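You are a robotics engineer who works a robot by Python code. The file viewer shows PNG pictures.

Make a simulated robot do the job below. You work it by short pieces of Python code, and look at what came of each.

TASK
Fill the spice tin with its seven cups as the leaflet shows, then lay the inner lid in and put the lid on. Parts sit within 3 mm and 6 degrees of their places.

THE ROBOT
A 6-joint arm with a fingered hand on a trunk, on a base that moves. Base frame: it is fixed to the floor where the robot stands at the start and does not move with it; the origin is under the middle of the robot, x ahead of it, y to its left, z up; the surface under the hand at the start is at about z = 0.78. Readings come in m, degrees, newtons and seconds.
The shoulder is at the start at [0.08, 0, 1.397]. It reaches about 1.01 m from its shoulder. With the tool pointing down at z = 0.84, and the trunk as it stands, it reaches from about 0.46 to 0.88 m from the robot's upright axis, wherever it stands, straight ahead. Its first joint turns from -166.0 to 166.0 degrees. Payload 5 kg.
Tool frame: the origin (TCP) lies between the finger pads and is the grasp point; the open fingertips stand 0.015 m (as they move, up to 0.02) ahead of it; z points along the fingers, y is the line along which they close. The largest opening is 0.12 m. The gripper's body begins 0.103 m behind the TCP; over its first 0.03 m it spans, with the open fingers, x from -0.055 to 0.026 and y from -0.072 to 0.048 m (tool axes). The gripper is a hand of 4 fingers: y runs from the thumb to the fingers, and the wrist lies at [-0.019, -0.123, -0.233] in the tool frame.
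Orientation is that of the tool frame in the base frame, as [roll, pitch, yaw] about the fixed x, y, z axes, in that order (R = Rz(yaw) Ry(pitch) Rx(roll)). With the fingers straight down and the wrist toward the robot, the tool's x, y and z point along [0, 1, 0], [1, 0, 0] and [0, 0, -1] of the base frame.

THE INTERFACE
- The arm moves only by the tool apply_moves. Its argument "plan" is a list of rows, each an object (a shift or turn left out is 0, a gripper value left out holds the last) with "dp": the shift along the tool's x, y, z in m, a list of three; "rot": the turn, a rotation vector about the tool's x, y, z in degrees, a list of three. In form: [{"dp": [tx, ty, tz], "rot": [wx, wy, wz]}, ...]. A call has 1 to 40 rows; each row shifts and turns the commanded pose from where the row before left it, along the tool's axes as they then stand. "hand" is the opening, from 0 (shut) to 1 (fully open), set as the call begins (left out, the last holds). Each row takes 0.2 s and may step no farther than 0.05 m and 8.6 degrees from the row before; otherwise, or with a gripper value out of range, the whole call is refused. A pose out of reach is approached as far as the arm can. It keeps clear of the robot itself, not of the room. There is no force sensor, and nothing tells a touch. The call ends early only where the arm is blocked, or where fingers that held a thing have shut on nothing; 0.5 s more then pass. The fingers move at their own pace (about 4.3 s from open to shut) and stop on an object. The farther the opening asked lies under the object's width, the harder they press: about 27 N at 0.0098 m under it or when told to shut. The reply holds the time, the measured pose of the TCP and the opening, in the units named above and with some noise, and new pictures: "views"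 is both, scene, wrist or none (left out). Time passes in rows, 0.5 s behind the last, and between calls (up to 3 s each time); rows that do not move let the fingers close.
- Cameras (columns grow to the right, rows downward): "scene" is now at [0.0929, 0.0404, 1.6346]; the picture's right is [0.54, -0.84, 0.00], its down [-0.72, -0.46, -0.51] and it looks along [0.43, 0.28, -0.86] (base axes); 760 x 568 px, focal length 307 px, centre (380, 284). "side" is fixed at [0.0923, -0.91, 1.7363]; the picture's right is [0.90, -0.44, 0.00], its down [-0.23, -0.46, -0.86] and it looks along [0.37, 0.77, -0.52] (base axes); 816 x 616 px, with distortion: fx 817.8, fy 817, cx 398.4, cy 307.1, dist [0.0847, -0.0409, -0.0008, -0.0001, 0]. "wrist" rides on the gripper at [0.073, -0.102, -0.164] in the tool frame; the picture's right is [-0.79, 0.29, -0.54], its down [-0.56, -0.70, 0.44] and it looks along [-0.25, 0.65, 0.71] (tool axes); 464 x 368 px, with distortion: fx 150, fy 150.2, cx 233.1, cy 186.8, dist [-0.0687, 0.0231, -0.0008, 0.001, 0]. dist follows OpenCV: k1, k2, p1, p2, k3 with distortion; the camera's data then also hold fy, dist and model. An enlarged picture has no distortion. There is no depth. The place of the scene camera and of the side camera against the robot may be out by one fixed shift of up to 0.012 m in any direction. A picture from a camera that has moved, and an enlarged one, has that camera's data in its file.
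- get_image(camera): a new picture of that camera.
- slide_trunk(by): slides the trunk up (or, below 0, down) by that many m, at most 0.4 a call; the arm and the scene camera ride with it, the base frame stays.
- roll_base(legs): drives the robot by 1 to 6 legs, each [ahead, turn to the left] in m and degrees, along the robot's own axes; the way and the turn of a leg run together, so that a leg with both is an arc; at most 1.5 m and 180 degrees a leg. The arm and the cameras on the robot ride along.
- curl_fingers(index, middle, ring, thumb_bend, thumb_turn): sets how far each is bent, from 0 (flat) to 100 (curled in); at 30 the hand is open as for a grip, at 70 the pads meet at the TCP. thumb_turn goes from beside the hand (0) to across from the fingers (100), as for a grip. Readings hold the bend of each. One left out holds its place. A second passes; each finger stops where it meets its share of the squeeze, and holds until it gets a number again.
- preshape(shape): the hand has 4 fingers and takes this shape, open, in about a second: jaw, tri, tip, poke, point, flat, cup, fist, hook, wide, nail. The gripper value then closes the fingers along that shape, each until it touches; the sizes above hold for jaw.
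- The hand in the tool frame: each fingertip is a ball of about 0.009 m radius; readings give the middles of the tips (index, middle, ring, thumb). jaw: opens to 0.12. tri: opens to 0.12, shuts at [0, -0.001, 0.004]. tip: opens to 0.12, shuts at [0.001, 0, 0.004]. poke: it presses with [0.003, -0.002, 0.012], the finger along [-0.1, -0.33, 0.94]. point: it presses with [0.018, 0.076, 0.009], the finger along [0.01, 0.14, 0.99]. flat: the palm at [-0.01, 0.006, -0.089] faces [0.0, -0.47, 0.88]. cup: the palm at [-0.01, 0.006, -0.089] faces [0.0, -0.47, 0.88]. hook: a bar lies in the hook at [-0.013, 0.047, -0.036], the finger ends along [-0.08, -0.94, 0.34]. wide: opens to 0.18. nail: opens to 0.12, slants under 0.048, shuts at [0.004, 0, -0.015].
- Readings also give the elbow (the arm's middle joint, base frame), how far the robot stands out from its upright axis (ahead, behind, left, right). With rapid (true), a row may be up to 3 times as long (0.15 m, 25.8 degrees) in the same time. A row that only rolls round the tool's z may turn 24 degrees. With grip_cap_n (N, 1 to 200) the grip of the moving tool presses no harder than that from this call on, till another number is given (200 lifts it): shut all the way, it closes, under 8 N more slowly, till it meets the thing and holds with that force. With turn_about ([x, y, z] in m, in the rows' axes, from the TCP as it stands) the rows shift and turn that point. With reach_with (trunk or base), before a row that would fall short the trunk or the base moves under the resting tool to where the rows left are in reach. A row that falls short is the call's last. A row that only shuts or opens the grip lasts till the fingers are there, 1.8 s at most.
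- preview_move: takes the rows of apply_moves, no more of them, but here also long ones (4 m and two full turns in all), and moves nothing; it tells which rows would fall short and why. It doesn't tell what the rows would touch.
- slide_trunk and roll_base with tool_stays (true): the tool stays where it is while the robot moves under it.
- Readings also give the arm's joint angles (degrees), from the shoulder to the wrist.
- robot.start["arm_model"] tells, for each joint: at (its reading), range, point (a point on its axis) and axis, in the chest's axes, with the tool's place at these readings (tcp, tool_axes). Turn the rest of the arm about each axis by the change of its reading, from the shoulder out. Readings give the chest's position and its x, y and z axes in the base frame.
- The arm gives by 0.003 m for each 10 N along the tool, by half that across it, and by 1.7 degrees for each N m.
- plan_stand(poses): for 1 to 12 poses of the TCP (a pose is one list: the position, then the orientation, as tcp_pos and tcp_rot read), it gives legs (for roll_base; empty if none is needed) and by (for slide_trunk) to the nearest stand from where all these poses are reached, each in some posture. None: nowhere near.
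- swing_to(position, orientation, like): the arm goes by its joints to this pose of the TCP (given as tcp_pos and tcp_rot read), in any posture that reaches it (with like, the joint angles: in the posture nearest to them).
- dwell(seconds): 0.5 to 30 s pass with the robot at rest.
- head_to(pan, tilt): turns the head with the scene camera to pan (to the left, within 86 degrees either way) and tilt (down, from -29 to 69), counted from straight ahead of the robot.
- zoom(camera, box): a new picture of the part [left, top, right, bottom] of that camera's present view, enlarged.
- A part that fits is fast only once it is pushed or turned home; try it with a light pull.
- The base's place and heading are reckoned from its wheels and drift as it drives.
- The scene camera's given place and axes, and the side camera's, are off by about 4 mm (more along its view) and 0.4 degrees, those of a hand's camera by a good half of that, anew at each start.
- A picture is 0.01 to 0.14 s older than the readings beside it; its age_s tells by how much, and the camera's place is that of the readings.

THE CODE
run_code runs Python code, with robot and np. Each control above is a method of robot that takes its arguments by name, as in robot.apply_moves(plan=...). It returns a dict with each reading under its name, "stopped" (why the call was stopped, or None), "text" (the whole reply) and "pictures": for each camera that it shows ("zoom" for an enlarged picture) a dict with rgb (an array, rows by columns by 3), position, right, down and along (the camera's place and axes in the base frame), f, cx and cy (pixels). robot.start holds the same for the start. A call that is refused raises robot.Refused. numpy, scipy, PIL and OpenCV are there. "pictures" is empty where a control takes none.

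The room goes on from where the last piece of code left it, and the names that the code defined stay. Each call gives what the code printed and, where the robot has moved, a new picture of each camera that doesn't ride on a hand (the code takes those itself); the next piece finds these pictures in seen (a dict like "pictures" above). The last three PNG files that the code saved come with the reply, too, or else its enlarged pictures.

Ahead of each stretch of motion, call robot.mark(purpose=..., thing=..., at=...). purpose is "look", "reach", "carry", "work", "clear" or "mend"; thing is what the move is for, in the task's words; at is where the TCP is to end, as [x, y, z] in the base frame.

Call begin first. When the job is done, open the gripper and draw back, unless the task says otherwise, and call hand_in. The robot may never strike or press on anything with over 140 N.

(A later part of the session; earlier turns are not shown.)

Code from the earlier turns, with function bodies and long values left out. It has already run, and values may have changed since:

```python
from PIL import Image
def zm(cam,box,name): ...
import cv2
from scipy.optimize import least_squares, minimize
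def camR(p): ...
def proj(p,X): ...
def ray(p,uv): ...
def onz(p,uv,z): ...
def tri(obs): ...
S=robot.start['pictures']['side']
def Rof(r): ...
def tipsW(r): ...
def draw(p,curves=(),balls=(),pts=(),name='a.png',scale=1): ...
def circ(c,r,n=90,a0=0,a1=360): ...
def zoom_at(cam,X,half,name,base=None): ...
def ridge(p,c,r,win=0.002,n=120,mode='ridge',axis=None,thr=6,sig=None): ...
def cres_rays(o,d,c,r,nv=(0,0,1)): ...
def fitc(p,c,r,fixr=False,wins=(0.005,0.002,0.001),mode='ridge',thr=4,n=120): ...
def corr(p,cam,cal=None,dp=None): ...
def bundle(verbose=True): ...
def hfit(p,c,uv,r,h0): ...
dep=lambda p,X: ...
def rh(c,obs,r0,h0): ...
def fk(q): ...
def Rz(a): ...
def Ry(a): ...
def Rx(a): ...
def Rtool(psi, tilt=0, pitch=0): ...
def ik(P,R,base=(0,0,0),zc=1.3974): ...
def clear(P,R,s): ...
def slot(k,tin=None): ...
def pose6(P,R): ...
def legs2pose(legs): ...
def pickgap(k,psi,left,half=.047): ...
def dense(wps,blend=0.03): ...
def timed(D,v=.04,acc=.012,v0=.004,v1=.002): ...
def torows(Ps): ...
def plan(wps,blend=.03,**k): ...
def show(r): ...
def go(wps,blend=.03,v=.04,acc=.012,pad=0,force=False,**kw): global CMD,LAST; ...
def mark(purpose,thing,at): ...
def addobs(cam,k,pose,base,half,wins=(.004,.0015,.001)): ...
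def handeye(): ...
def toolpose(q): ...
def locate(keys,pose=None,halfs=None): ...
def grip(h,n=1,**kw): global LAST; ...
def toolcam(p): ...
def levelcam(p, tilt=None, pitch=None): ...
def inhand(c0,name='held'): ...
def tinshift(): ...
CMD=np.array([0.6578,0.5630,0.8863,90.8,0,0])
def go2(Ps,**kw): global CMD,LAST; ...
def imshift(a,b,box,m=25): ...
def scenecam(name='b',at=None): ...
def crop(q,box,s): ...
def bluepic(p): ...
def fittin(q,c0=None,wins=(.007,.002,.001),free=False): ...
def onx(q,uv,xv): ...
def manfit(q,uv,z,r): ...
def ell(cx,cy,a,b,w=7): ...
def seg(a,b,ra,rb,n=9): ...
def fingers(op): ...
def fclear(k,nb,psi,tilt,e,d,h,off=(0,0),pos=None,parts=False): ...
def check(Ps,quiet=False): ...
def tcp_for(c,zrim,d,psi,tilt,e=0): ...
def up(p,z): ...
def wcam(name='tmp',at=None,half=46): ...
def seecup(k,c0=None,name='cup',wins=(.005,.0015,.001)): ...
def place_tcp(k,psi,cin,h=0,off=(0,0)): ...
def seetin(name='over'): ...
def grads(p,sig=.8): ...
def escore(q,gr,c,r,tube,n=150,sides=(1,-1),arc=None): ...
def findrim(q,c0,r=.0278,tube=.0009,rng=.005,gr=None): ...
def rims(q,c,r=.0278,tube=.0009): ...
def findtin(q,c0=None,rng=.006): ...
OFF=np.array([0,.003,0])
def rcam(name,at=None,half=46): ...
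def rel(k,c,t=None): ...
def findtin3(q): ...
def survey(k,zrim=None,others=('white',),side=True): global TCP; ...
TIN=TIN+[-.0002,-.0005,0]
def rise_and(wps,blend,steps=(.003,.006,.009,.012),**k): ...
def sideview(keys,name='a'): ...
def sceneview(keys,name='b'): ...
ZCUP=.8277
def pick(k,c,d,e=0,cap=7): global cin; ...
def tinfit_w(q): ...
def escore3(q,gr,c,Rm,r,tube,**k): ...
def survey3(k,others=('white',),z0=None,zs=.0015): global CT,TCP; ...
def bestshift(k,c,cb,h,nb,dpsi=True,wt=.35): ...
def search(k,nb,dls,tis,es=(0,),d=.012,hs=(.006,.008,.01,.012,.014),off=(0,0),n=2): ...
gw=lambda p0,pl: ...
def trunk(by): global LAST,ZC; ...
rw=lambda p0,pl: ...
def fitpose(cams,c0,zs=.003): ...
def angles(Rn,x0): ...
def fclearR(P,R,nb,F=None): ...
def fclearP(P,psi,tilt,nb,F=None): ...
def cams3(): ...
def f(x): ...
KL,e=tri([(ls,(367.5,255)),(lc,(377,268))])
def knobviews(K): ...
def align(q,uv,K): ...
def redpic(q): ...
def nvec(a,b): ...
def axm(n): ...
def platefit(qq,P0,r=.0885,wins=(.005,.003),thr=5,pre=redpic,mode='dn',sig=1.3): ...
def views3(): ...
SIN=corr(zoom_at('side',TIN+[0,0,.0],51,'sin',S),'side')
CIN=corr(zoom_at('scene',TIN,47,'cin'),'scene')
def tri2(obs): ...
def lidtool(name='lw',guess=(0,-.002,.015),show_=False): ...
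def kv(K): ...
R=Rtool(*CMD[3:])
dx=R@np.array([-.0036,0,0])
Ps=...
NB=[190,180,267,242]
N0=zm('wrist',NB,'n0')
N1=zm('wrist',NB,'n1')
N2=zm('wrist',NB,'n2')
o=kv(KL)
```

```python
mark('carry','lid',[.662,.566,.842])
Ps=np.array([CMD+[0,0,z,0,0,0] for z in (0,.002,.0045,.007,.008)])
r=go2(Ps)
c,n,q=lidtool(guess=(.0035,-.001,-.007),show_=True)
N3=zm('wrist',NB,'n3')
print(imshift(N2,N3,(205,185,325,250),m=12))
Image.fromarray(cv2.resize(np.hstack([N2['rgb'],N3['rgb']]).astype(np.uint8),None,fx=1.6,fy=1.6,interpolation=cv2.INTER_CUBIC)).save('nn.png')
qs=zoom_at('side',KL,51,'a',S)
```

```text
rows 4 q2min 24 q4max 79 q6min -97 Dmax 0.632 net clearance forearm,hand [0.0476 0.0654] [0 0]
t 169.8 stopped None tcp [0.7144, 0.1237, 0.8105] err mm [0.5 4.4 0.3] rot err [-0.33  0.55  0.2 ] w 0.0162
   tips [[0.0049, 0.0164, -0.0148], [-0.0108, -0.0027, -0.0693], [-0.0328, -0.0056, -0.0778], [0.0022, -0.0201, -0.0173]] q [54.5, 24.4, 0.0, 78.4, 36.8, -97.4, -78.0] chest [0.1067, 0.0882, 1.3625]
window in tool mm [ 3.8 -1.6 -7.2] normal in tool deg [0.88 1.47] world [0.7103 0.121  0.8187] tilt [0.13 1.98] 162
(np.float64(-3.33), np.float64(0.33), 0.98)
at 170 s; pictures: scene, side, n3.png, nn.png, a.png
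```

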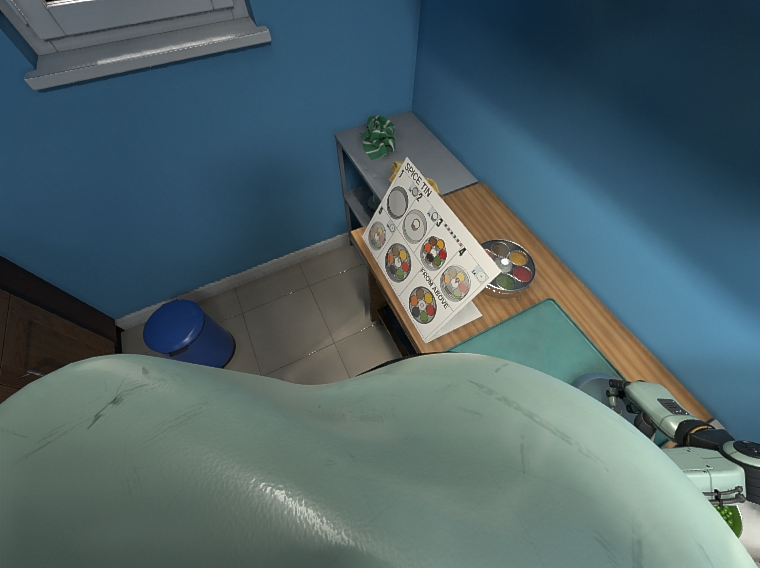

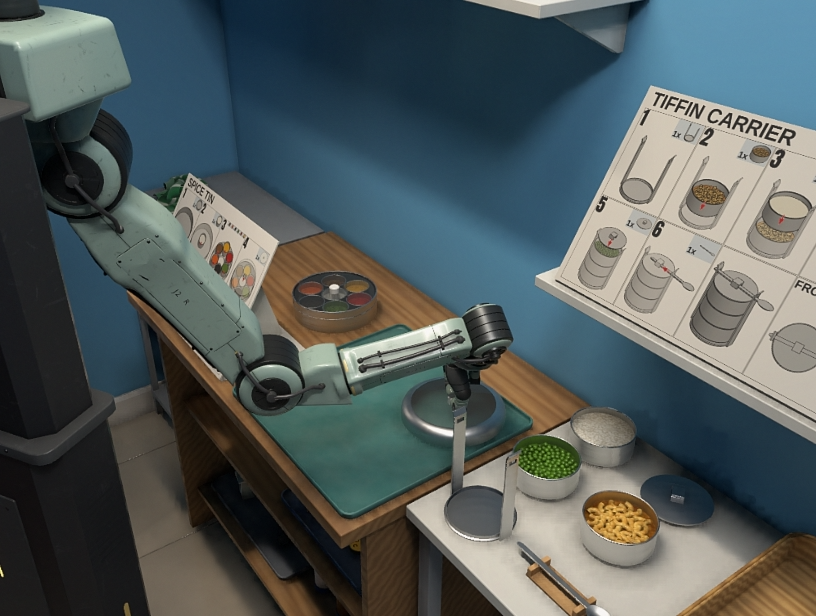

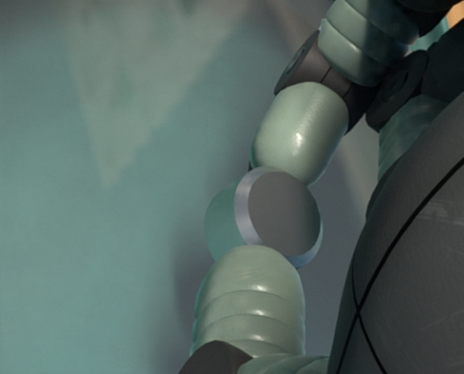

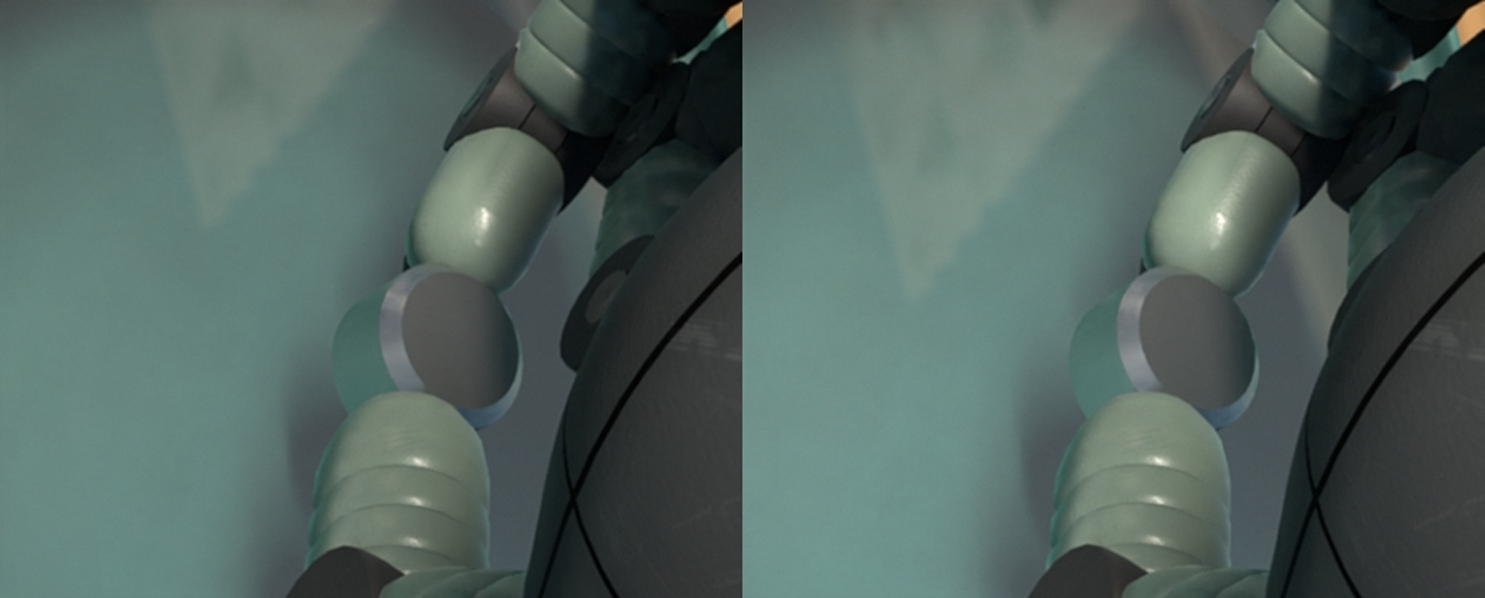

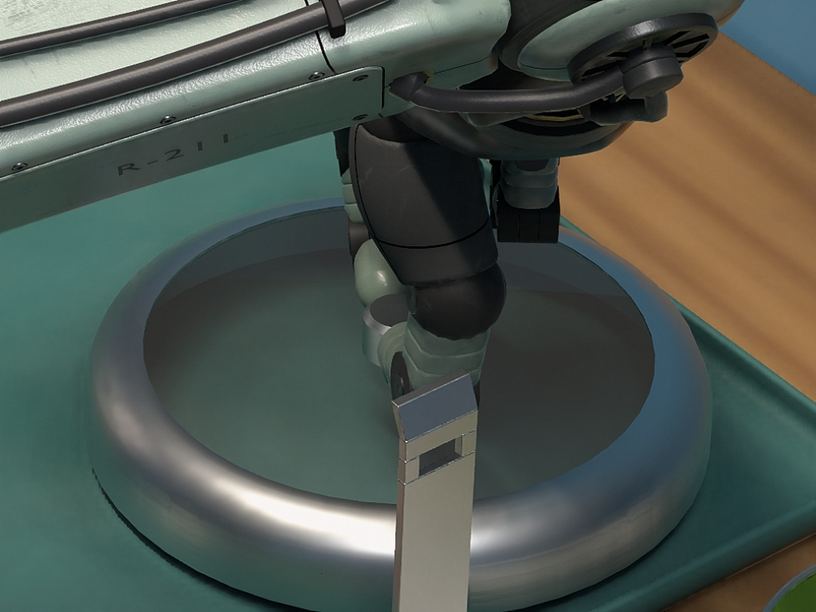

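```python
Ps=np.array([CMD+[0,0,z,0,0,0] for z in (0,.002,.005,.008,.010)])
r=go2(Ps)
c,n,q=lidtool(guess=(.0035,-.001,-.007),show_=True)
N4=zm('wrist',NB,'n4')
print(imshift(N3,N4,(205,185,325,250),m=12))
```

```text
rows 4 q2min 24 q4max 80 q6min -98 Dmax 0.628 net clearance forearm,hand [0.0527 0.0677] [0 0]
t 171.1 stopped None tcp [0.7162, 0.1247, 0.8223] err mm [2.3 5.4 2.1] rot err [-0.33  0.55  0.2 ] w 0.016
   tips [[0.0051, 0.0162, -0.0132], [-0.0108, -0.0027, -0.0693], [-0.0328, -0.0056, -0.0778], [0.0022, -0.0201, -0.0173]] q [54.4, 24.7, 0.0, 79.8, 36.9, -98.8, -76.9] chest [0.1066, 0.0883, 1.3625]
window in tool mm [ 3.7 -1.6 -6.6] normal in tool deg [0.58 1.83] world [0.7112 0.1213 0.8292] tilt [0.53 2.17] 148
(np.float64(-0.33), np.float64(0.0), 0.95)
at 171 s; pictures: scene, side, lw.png, n4.png
```

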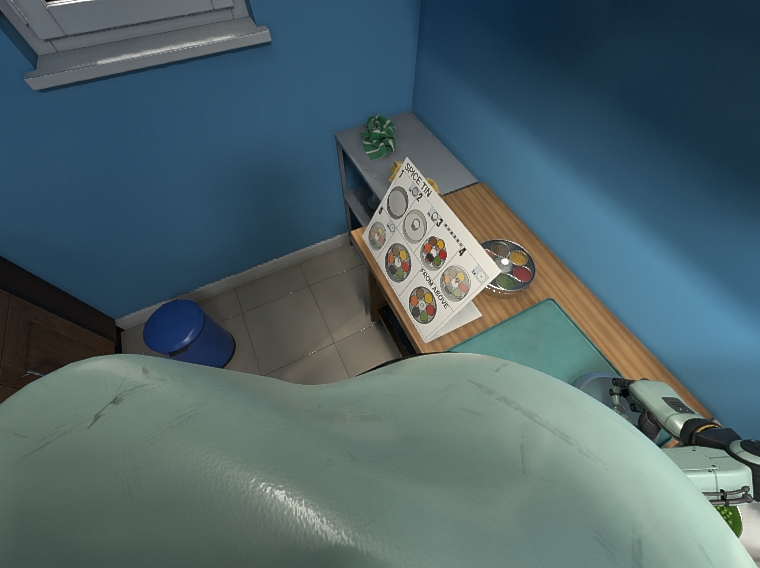

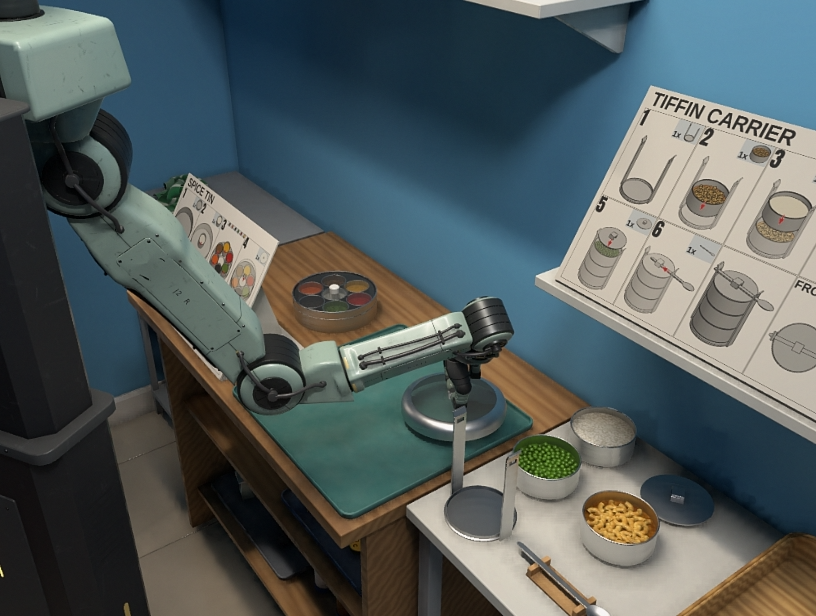

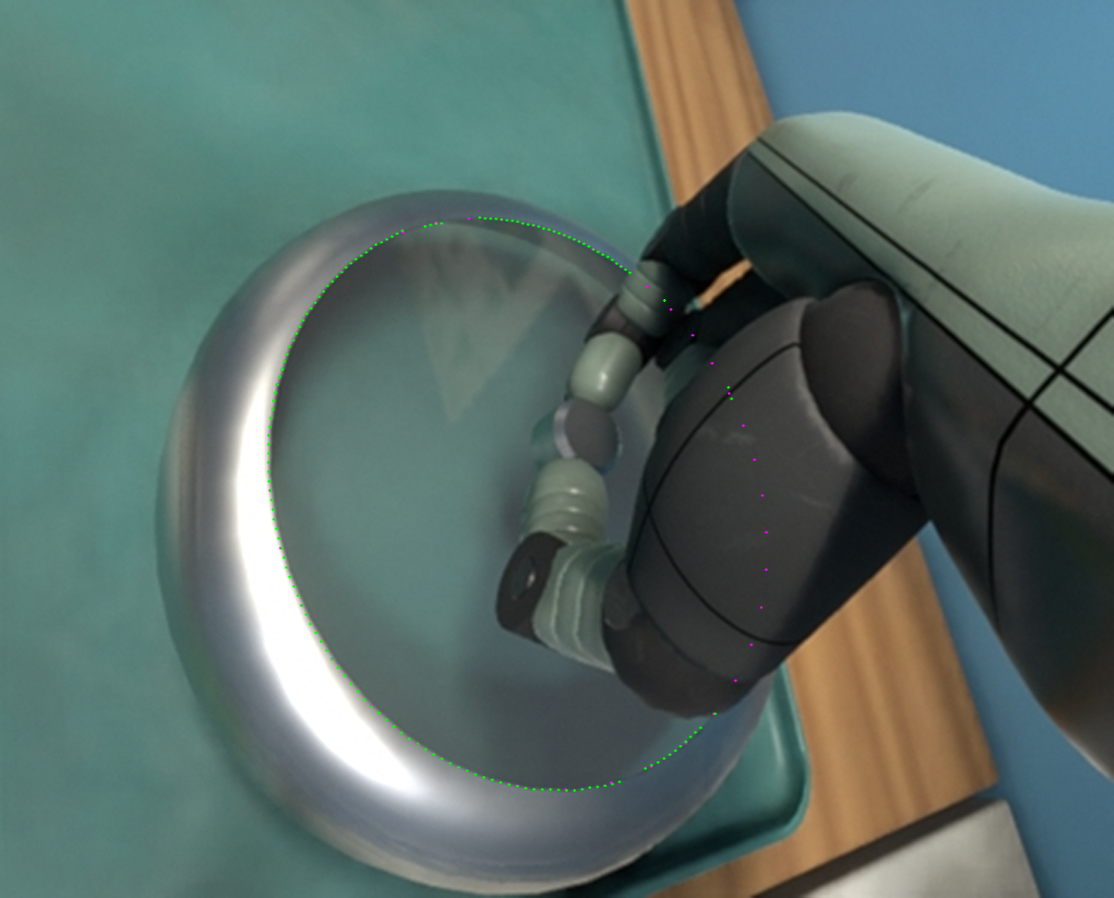

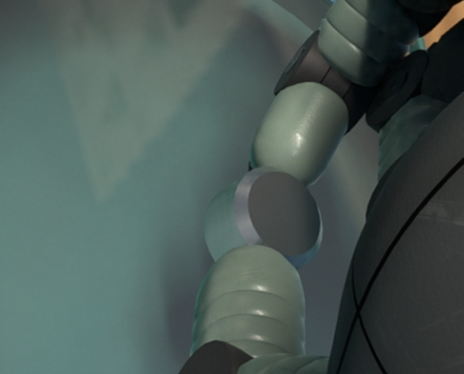

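```python
WB=[110,115,342,300]
def lidfix(name='lf',guess=(.0037,-.0016,-.0068),k=3):
    out=[]
    for i in range(k):
        q=corr(zm('wrist',WB,name),'wrist',dp=np.r_[-OFF,0,0,0]); tp,tR=toolpose(q)[:2]
        x,uv=platefit([q],tp+tR@np.array(guess),r=.0774,wins=(.003,.0015,.001),pre=lambda q:q,mode='edge',thr=2)
        n=nvec(*x[3:]); out.append(np.r_[(x[:3]-tp)@tR,n@tR,x[3:]])
    m=np.median(out,0); print('window in tool',np.round(m[:3]*1000,2),'normal',np.round(np.degrees(m[3:5]),2),'world tilt',np.round(np.degrees(m[6:]),2),len(uv[0]))
    return m[:3],m[3:6],q
c,n,q=lidfix()
r=robot.dwell(seconds=1.5); LAST=r; show(r)
c,n,q=lidfix()
N5=zm('wrist',NB,'n5'); print(imshift(N4,N5,(205,185,325,250),m=12))
```

```text
window in tool [ 3.74 -1.68 -6.51] normal [0.31 1.89] world tilt [0.8  2.12] 148
t 172.6 stopped None tcp [0.7163, 0.1245, 0.8221] err mm [2.4 5.2 1.9] rot err [-0.33  0.55  0.2 ] w 0.016
   tips [[0.0051, 0.0162, -0.0144], [-0.0113, -0.0037, -0.0702], [-0.0328, -0.0047, -0.0781], [0.0022, -0.0201, -0.0173]] q [54.4, 24.7, 0.0, 79.8, 36.9, -98.8, -76.9] chest [0.1067, 0.0882, 1.3625]
window in tool [ 3.71 -1.77 -6.62] normal [0.26 1.54] world tilt [0.74 1.81] 149
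(np.float64(0.0), np.float64(0.33), 1.0)
at 173 s; pictures: scene, side, lf.png, n5.png
```

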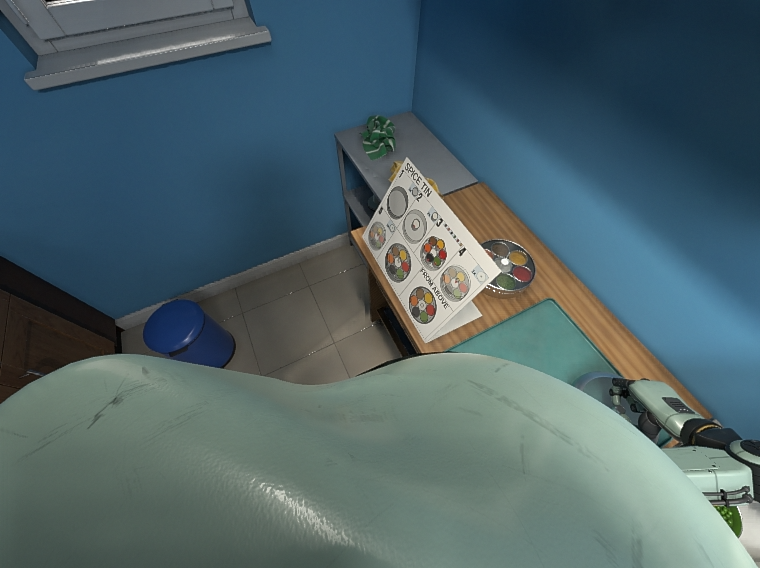

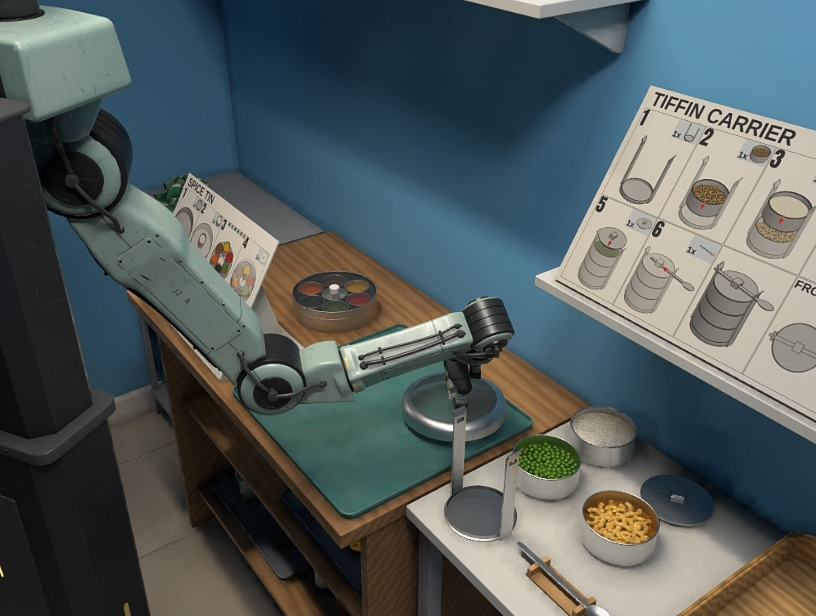

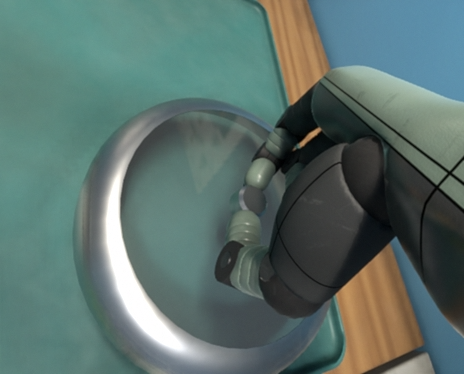

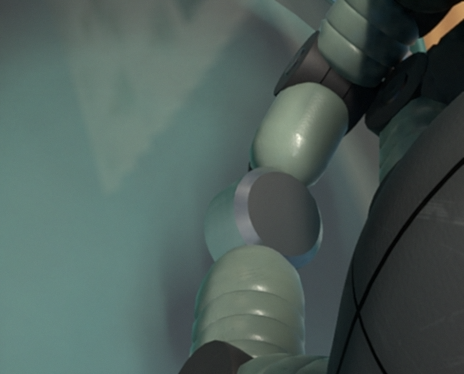

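```python
T=np.array([.660,.566,.865,90,0,-1.7])
Ps=plan([CMD+[-.002,.008,.025,0,0,0],np.r_[.692,.33,.885,80,0,-1.7],np.r_[.676,.45,.886,85,0,-1.7],up(T,.885),T],blend=.03,v=.03,acc=.006,v0=.003)
r=go2(Ps)
c,n,q=lidfix()
N6=zm('wrist',NB,'n6'); print(imshift(N4,N6,(205,185,325,250),m=12))
qw=rcam('over',TIN+[0,0,.02],105)
qs=corr(zoom_at('side',TIN+[0,0,.0],51,'a',S),'side'); qc=corr(zoom_at('scene',TIN,47,'b'),'scene')
```

```text
rows 22 q2min 23 q4max 91 q6min -102 Dmax 0.650 net clearance forearm,hand [0.0508 0.0538] [22 20]
t 177.2 stopped None tcp [0.6579, 0.5691, 0.8656] err mm [-2.1  3.1  0.6] rot err [-0.3  0.9  0.2] w 0.0168
   tips [[0.0053, 0.0151, -0.0152], [-0.0113, -0.0037, -0.0702], [-0.0328, -0.0047, -0.0781], [0.0028, -0.0209, -0.016]] q [9.5, 33.7, 0.0, 71.3, 33.1, -84.9, -56.6] chest [0.1066, 0.0886, 1.3625]
window in tool [ 3.77 -2.12 -7.82] normal [ 0.68 -0.19] world tilt [ 0.17 -1.63] 146
(np.float64(-1.33), np.float64(3.22), 0.87)
at 177 s; pictures: scene, side, over.png, a.png, b.png
```

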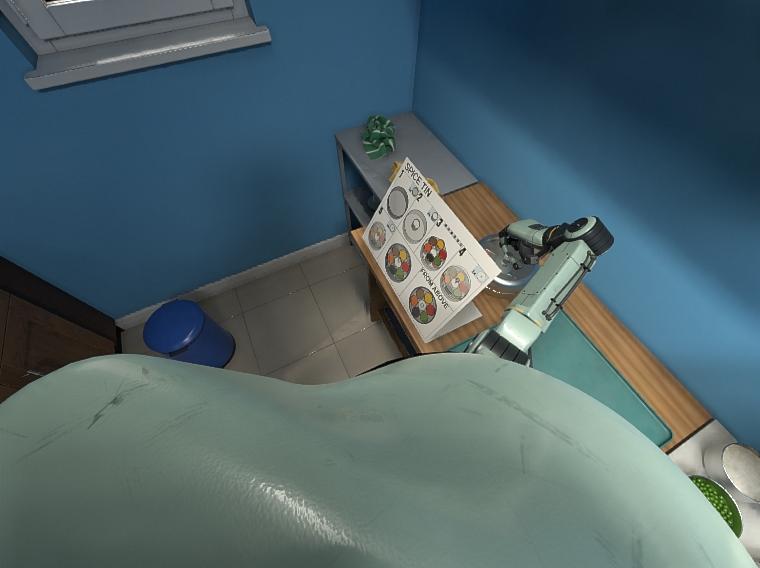

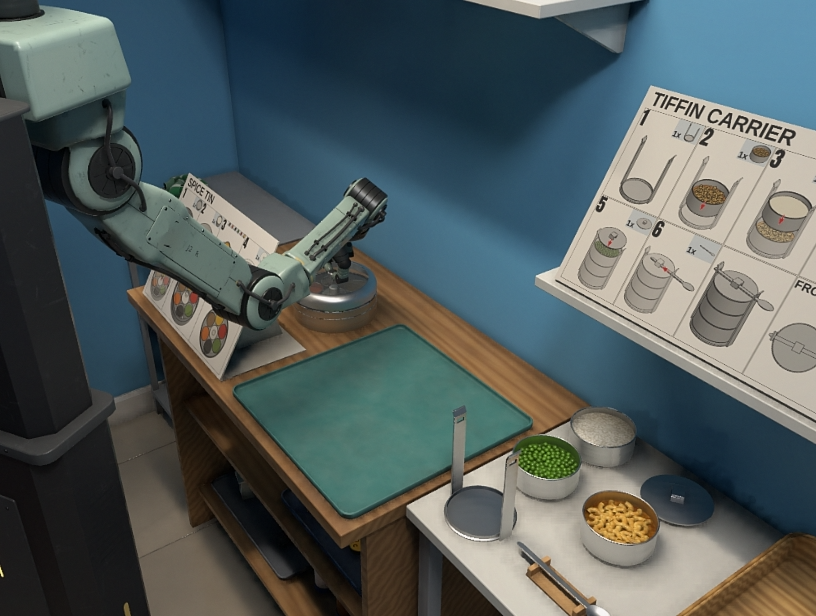

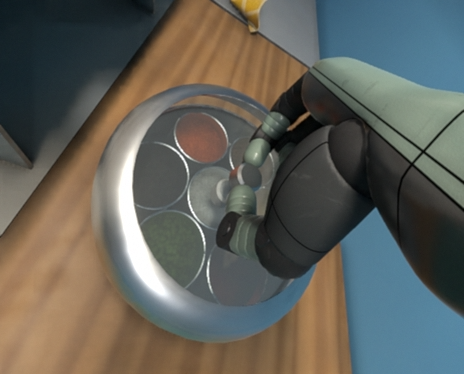

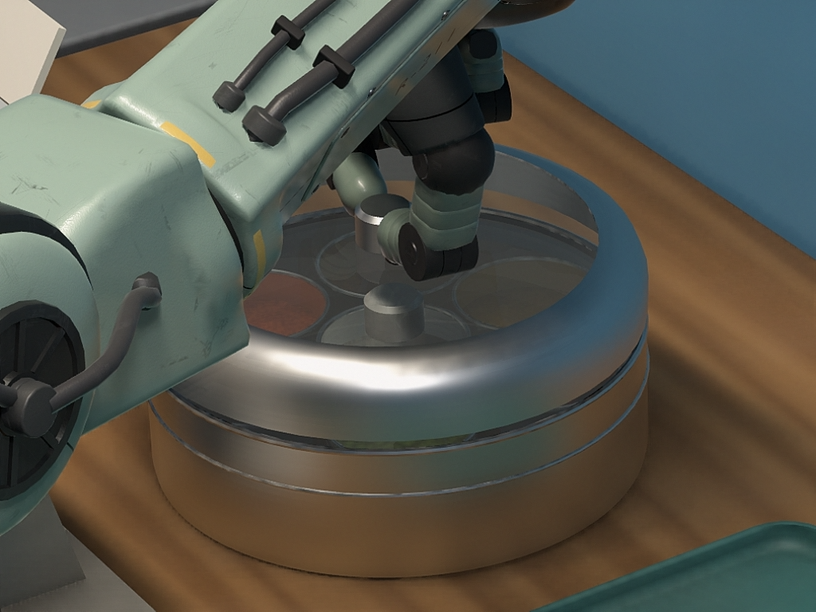

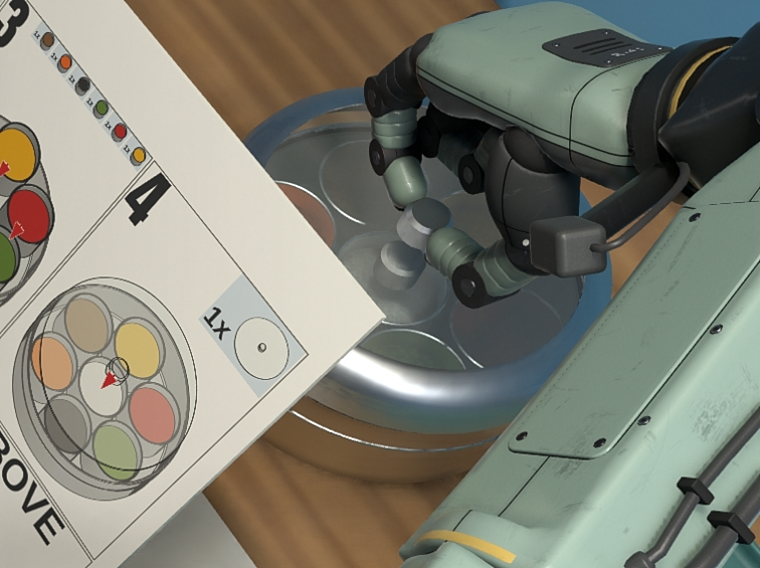

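```python
ts,s=findtin(SIN,rng=.002); SA=dict(SIN); SA['position']=SIN['position']-(ts-TIN)
tc,s=findtin(CIN,TIN+[.002,.0025,0],rng=.002); CA=dict(CIN); CA['position']=CIN['position']-(tc-TIN)
CUPS={k:findrim(SA,np.r_[slot(k)[:2],ZCUP],rng=.003)[0] for k in ('white','brown','orange','black','green','red','yellow')}
def fixedcams():
    a=zoom_at('side',TIN,51,'a',S); b=zoom_at('scene',TIN,47,'b')
    qs=dict(SA); qs['rgb']=a['rgb']; qs['cx']=a['cx']; qs['cy']=a['cy']
    qc=dict(CA); qc['rgb']=b['rgb']; dx,dy,sc=imshift(CIN,b,(40,200,280,420),m=20); qc['cx']=CA['cx']+dx; qc['cy']=CA['cy']+dy
    print('scene shift',dx,dy,sc,b['f']/CA['f'])
    return qs,qc
def wrist_on_cups(q,keys=('white','brown','orange','black','green','red')):
    x=np.zeros(3); gr=grads(q)
    g=np.arange(-5,5.1,.7)*.001
    best=max((sum(escore(q,gr,CUPS[k]+[a,b,0],.0278,.0009,n=60) for k in ('white','orange','black','green')),a,b) for a in g for b in g); x[:2]=best[1:]
    for w in (.002,.0012):
        uv={k:ridge(q,CUPS[k]+x,.0278,w,n=80,thr=5) for k in keys}; ds={k:ray(q,u) for k,u in uv.items() if len(u)>3}
        f=lambda v:np.concatenate([cres_rays(q['position'],d,CUPS[k]+v,.0278)/.0003 for k,d in ds.items()]+[[v[2]/.001]])
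        x=least_squares(f,x,loss='cauchy',x_scale=.001).x
    e=f(x); print('wrist shift',np.round(x*1000,2),(abs(e)<2).sum())
    p=dict(q); p['position']=q['position']-x; return p
def lidover(guess=(.0037,-.002,-.0075),dr=True):
    qs,qc=fixedcams(); qw=wrist_on_cups(corr(zm('wrist',[135,135,322,284],'w'),'wrist',dp=np.r_[-OFF,0,0,0])); tp,tR=toolpose(qw)[:2]
    P0=tp+tR@np.array(guess)
    for nm,qq in (('wrist',[qw]),('side',[qs]),('side+scene',[qs,qc]),('all',[qw,qs,qc])):
        x,uv=platefit(qq,P0,r=.0774,wins=(.003,.002,.0012),pre=lambda q:q,mode='edge',thr=1.5)
        if nm=='wrist': P0=x[:3]; print('   in tool',np.round((x[:3]-tp)@tR*1000,1),np.round(np.degrees((nvec(*x[3:])@tR)[:2]),2),'tcp',tp)
        print(nm,np.round((x[:3]-TIN)*1000,2),'tilt',np.round(np.degrees(x[3:]),2),[len(u) for u in uv])
    A=axm(nvec(*x[3:])); cc=lambda z,r,n:circ([0,0,z],r,n)@A.T+x[:3]
    if dr:
        for q,u,n,s_ in zip((qw,qs,qc),uv,('w.png','a.png','b.png'),(2.4,1.4,1.4)):
            draw(q,curves=[cc(0,.0774,40),cc(.0128,.009,12),cc(-.026,.0955,48)],name=n,scale=s_)
    return x,(qw,qs,qc)
x,QQ=lidover()
```

```text
scene shift 0.22 0.44 0.99 1.0
wrist shift [0.14 0.98 1.19] 227
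   in tool [ 3.8 -1.7 -6.6] [-0.18 -0.76] tcp [0.6599 0.5673 0.8651]
wrist [-2.95 -0.91 36.76] tilt [ 1.03 -2.21] [124]
side [ -8.26 -13.63  43.6 ] tilt [ 0.28 -1.9 ] [104]
side+scene [-4.24 -2.99 37.57] tilt [ 0.14 -2.26] [108, 113]
all [-2.83 -1.67 37.69] tilt [ 1.23 -1.73] [123, 112, 66]
at 177 s; pictures: w.png, a.png, b.png
```

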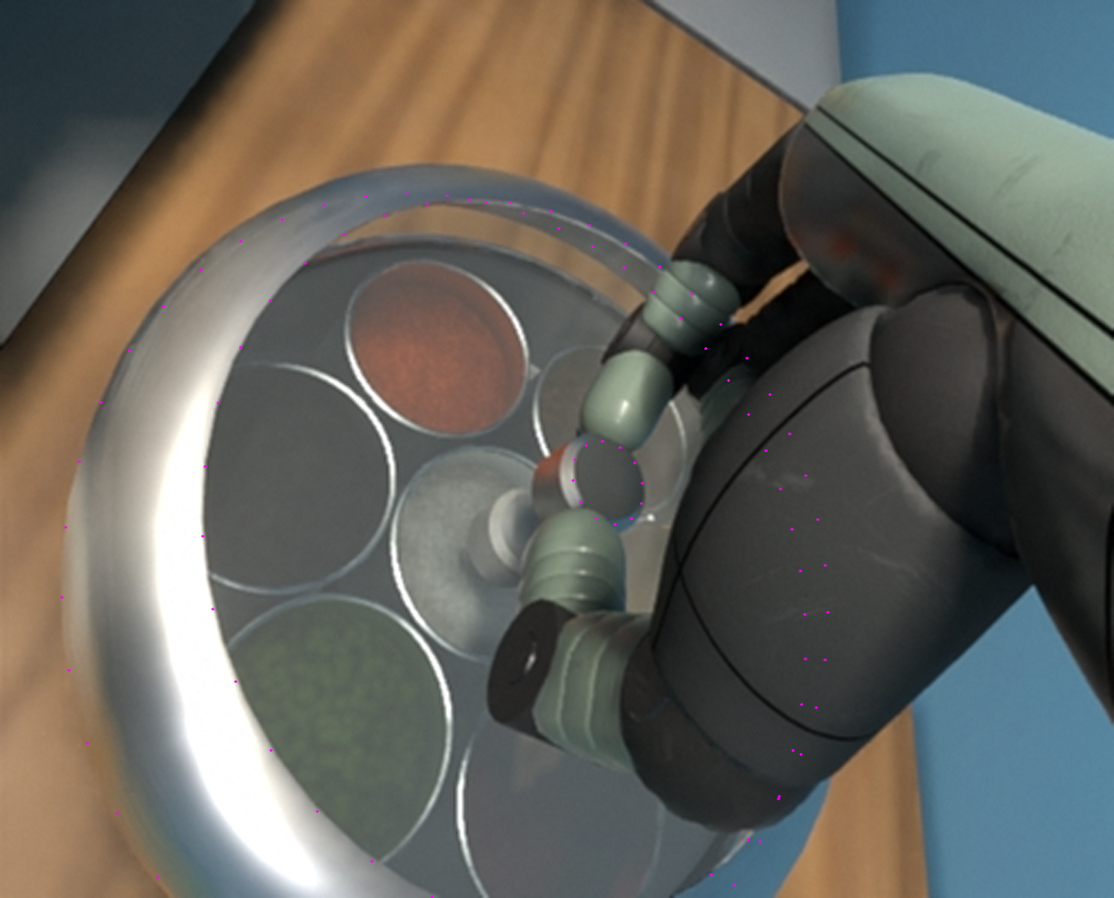

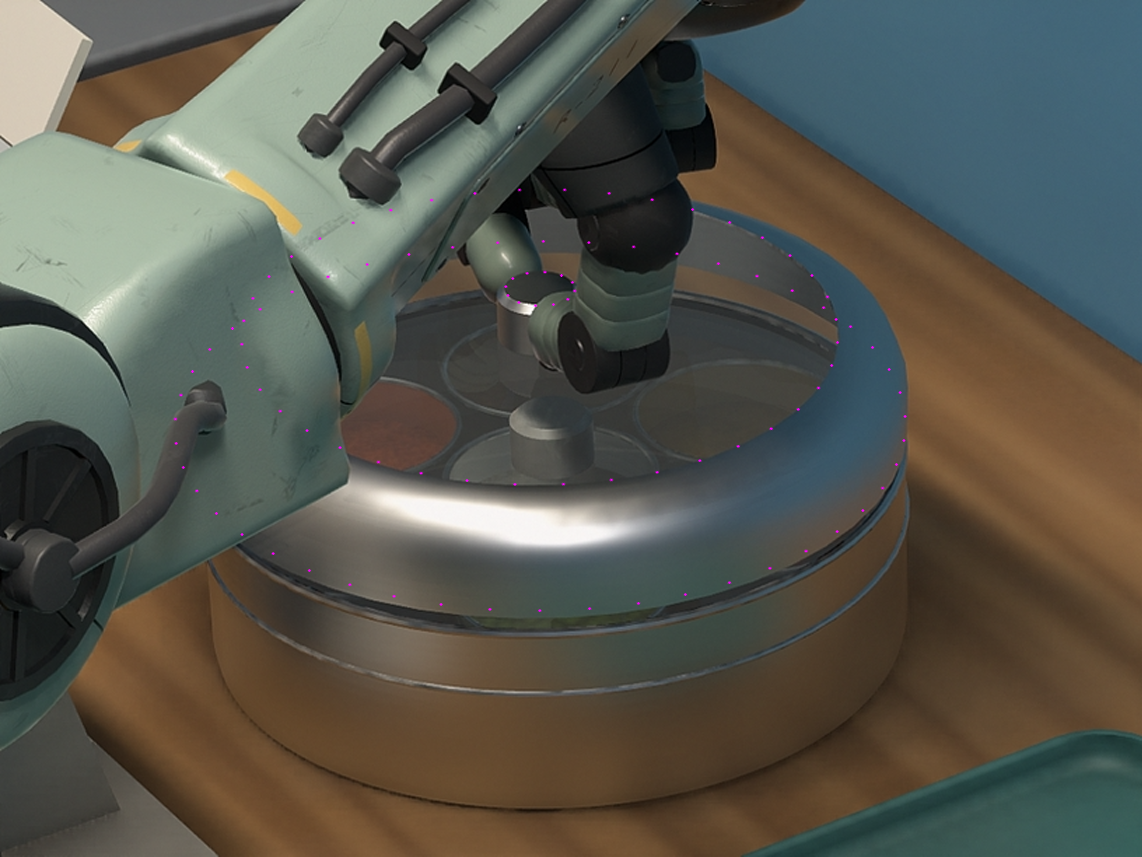

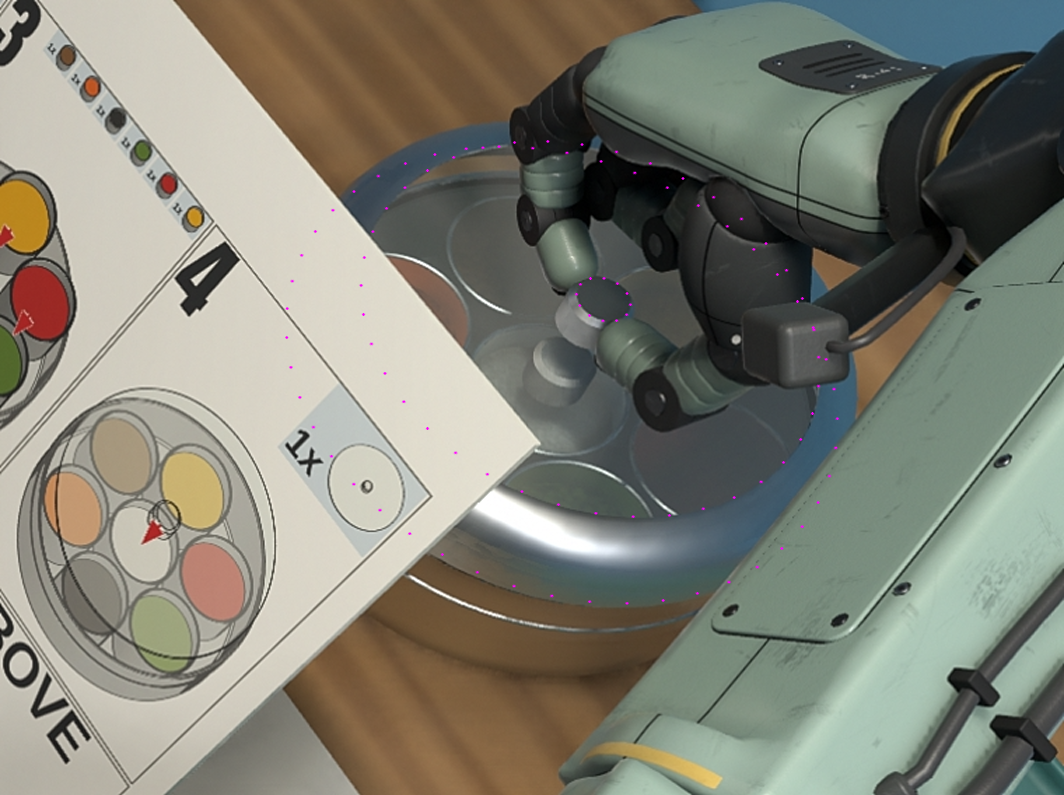

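```python
D=np.array([.0032,.0015,-.004,0,0,2.0])
Ps=np.array([CMD+D*f for f in (0,.3,.75,1)])
r=go2(Ps)
def lidover(guess=(.0037,-.002,-.0075),dr=True,RW=.0778,HB=.028):
    qs,qc=fixedcams(); qw=wrist_on_cups(corr(zm('wrist',[125,150,325,309],'w'),'wrist',dp=np.r_[-OFF,0,0,0])); tp,tR=toolpose(qw)[:2]
    P0=tp+tR@np.array(guess)
    for nm,qq in (('wrist',[qw]),('side',[qs]),('scene',[qc]),('side+scene',[qs,qc]),('all',[qw,qs,qc])):
        x,uv=platefit(qq,P0,r=RW,wins=(.003,.002,.0012),pre=lambda q:q,mode='edge',thr=1.5)
        if nm=='wrist': P0=x[:3]; print('   in tool',np.round((x[:3]-tp)@tR*1000,1),np.round(np.degrees((nvec(*x[3:])@tR)[:2]),2),'tcp',tp)
        print(nm,np.round((x[:3]-TIN)*1000,2),'tilt',np.round(np.degrees(x[3:]),2),[len(u) for u in uv])
    A=axm(nvec(*x[3:])); cc=lambda z,r,n:circ([0,0,z],r,n)@A.T+x[:3]
    if dr:
        for q,u,n,s_ in zip((qw,qs,qc),uv,('w.png','a.png','b.png'),(2.4,1.4,1.4)):
            draw(q,curves=[cc(0,RW,40),cc(.0128,.009,12),cc(-HB,.0955,48)],name=n,scale=s_)
    return x,(qw,qs,qc)
x,QQ=lidover()
```

```text
rows 3 q2min 33 q4max 72 q6min -84 Dmax 0.657 net clearance forearm,hand [0.0459 0.0543] [3 0]
t 178.2 stopped None tcp [0.6641, 0.5724, 0.8607] err mm [ 0.9  4.9 -0.3] rot err [-0.   0.6  0. ] w 0.0168
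   tips [[0.0053, 0.0151, -0.0152], [-0.0113, -0.0037, -0.0702], [-0.0328, -0.0047, -0.0781], [0.0028, -0.0209, -0.016]] q [8.9, 35.0, 0.0, 68.8, 31.3, -84.3, -56.7] chest [0.1067, 0.0886, 1.3625]
scene shift 0.11 0.44 0.99 1.0
wrist shift [ 0.02 -0.04  0.08] 211
   in tool [ 3.6 -1.8 -5.8] [-0.52  1.1 ] tcp [0.665  0.57   0.8604]
wrist [ 2.33  1.91 31.38] tilt [1.04 1.41] [137]
side [ -9.41 -24.8   46.62] tilt [0.07 1.8 ] [96]
scene [ 0.12 -0.04 33.18] tilt [-1.87  0.56] [123]
side+scene [ 1.66  0.97 30.75] tilt [-0.97  0.29] [73, 118]
all [ 2.84  2.06 30.12] tilt [0.01 0.41] [126, 83, 81]
at 178 s; pictures: scene, side, w.png, a.png, b.png
```

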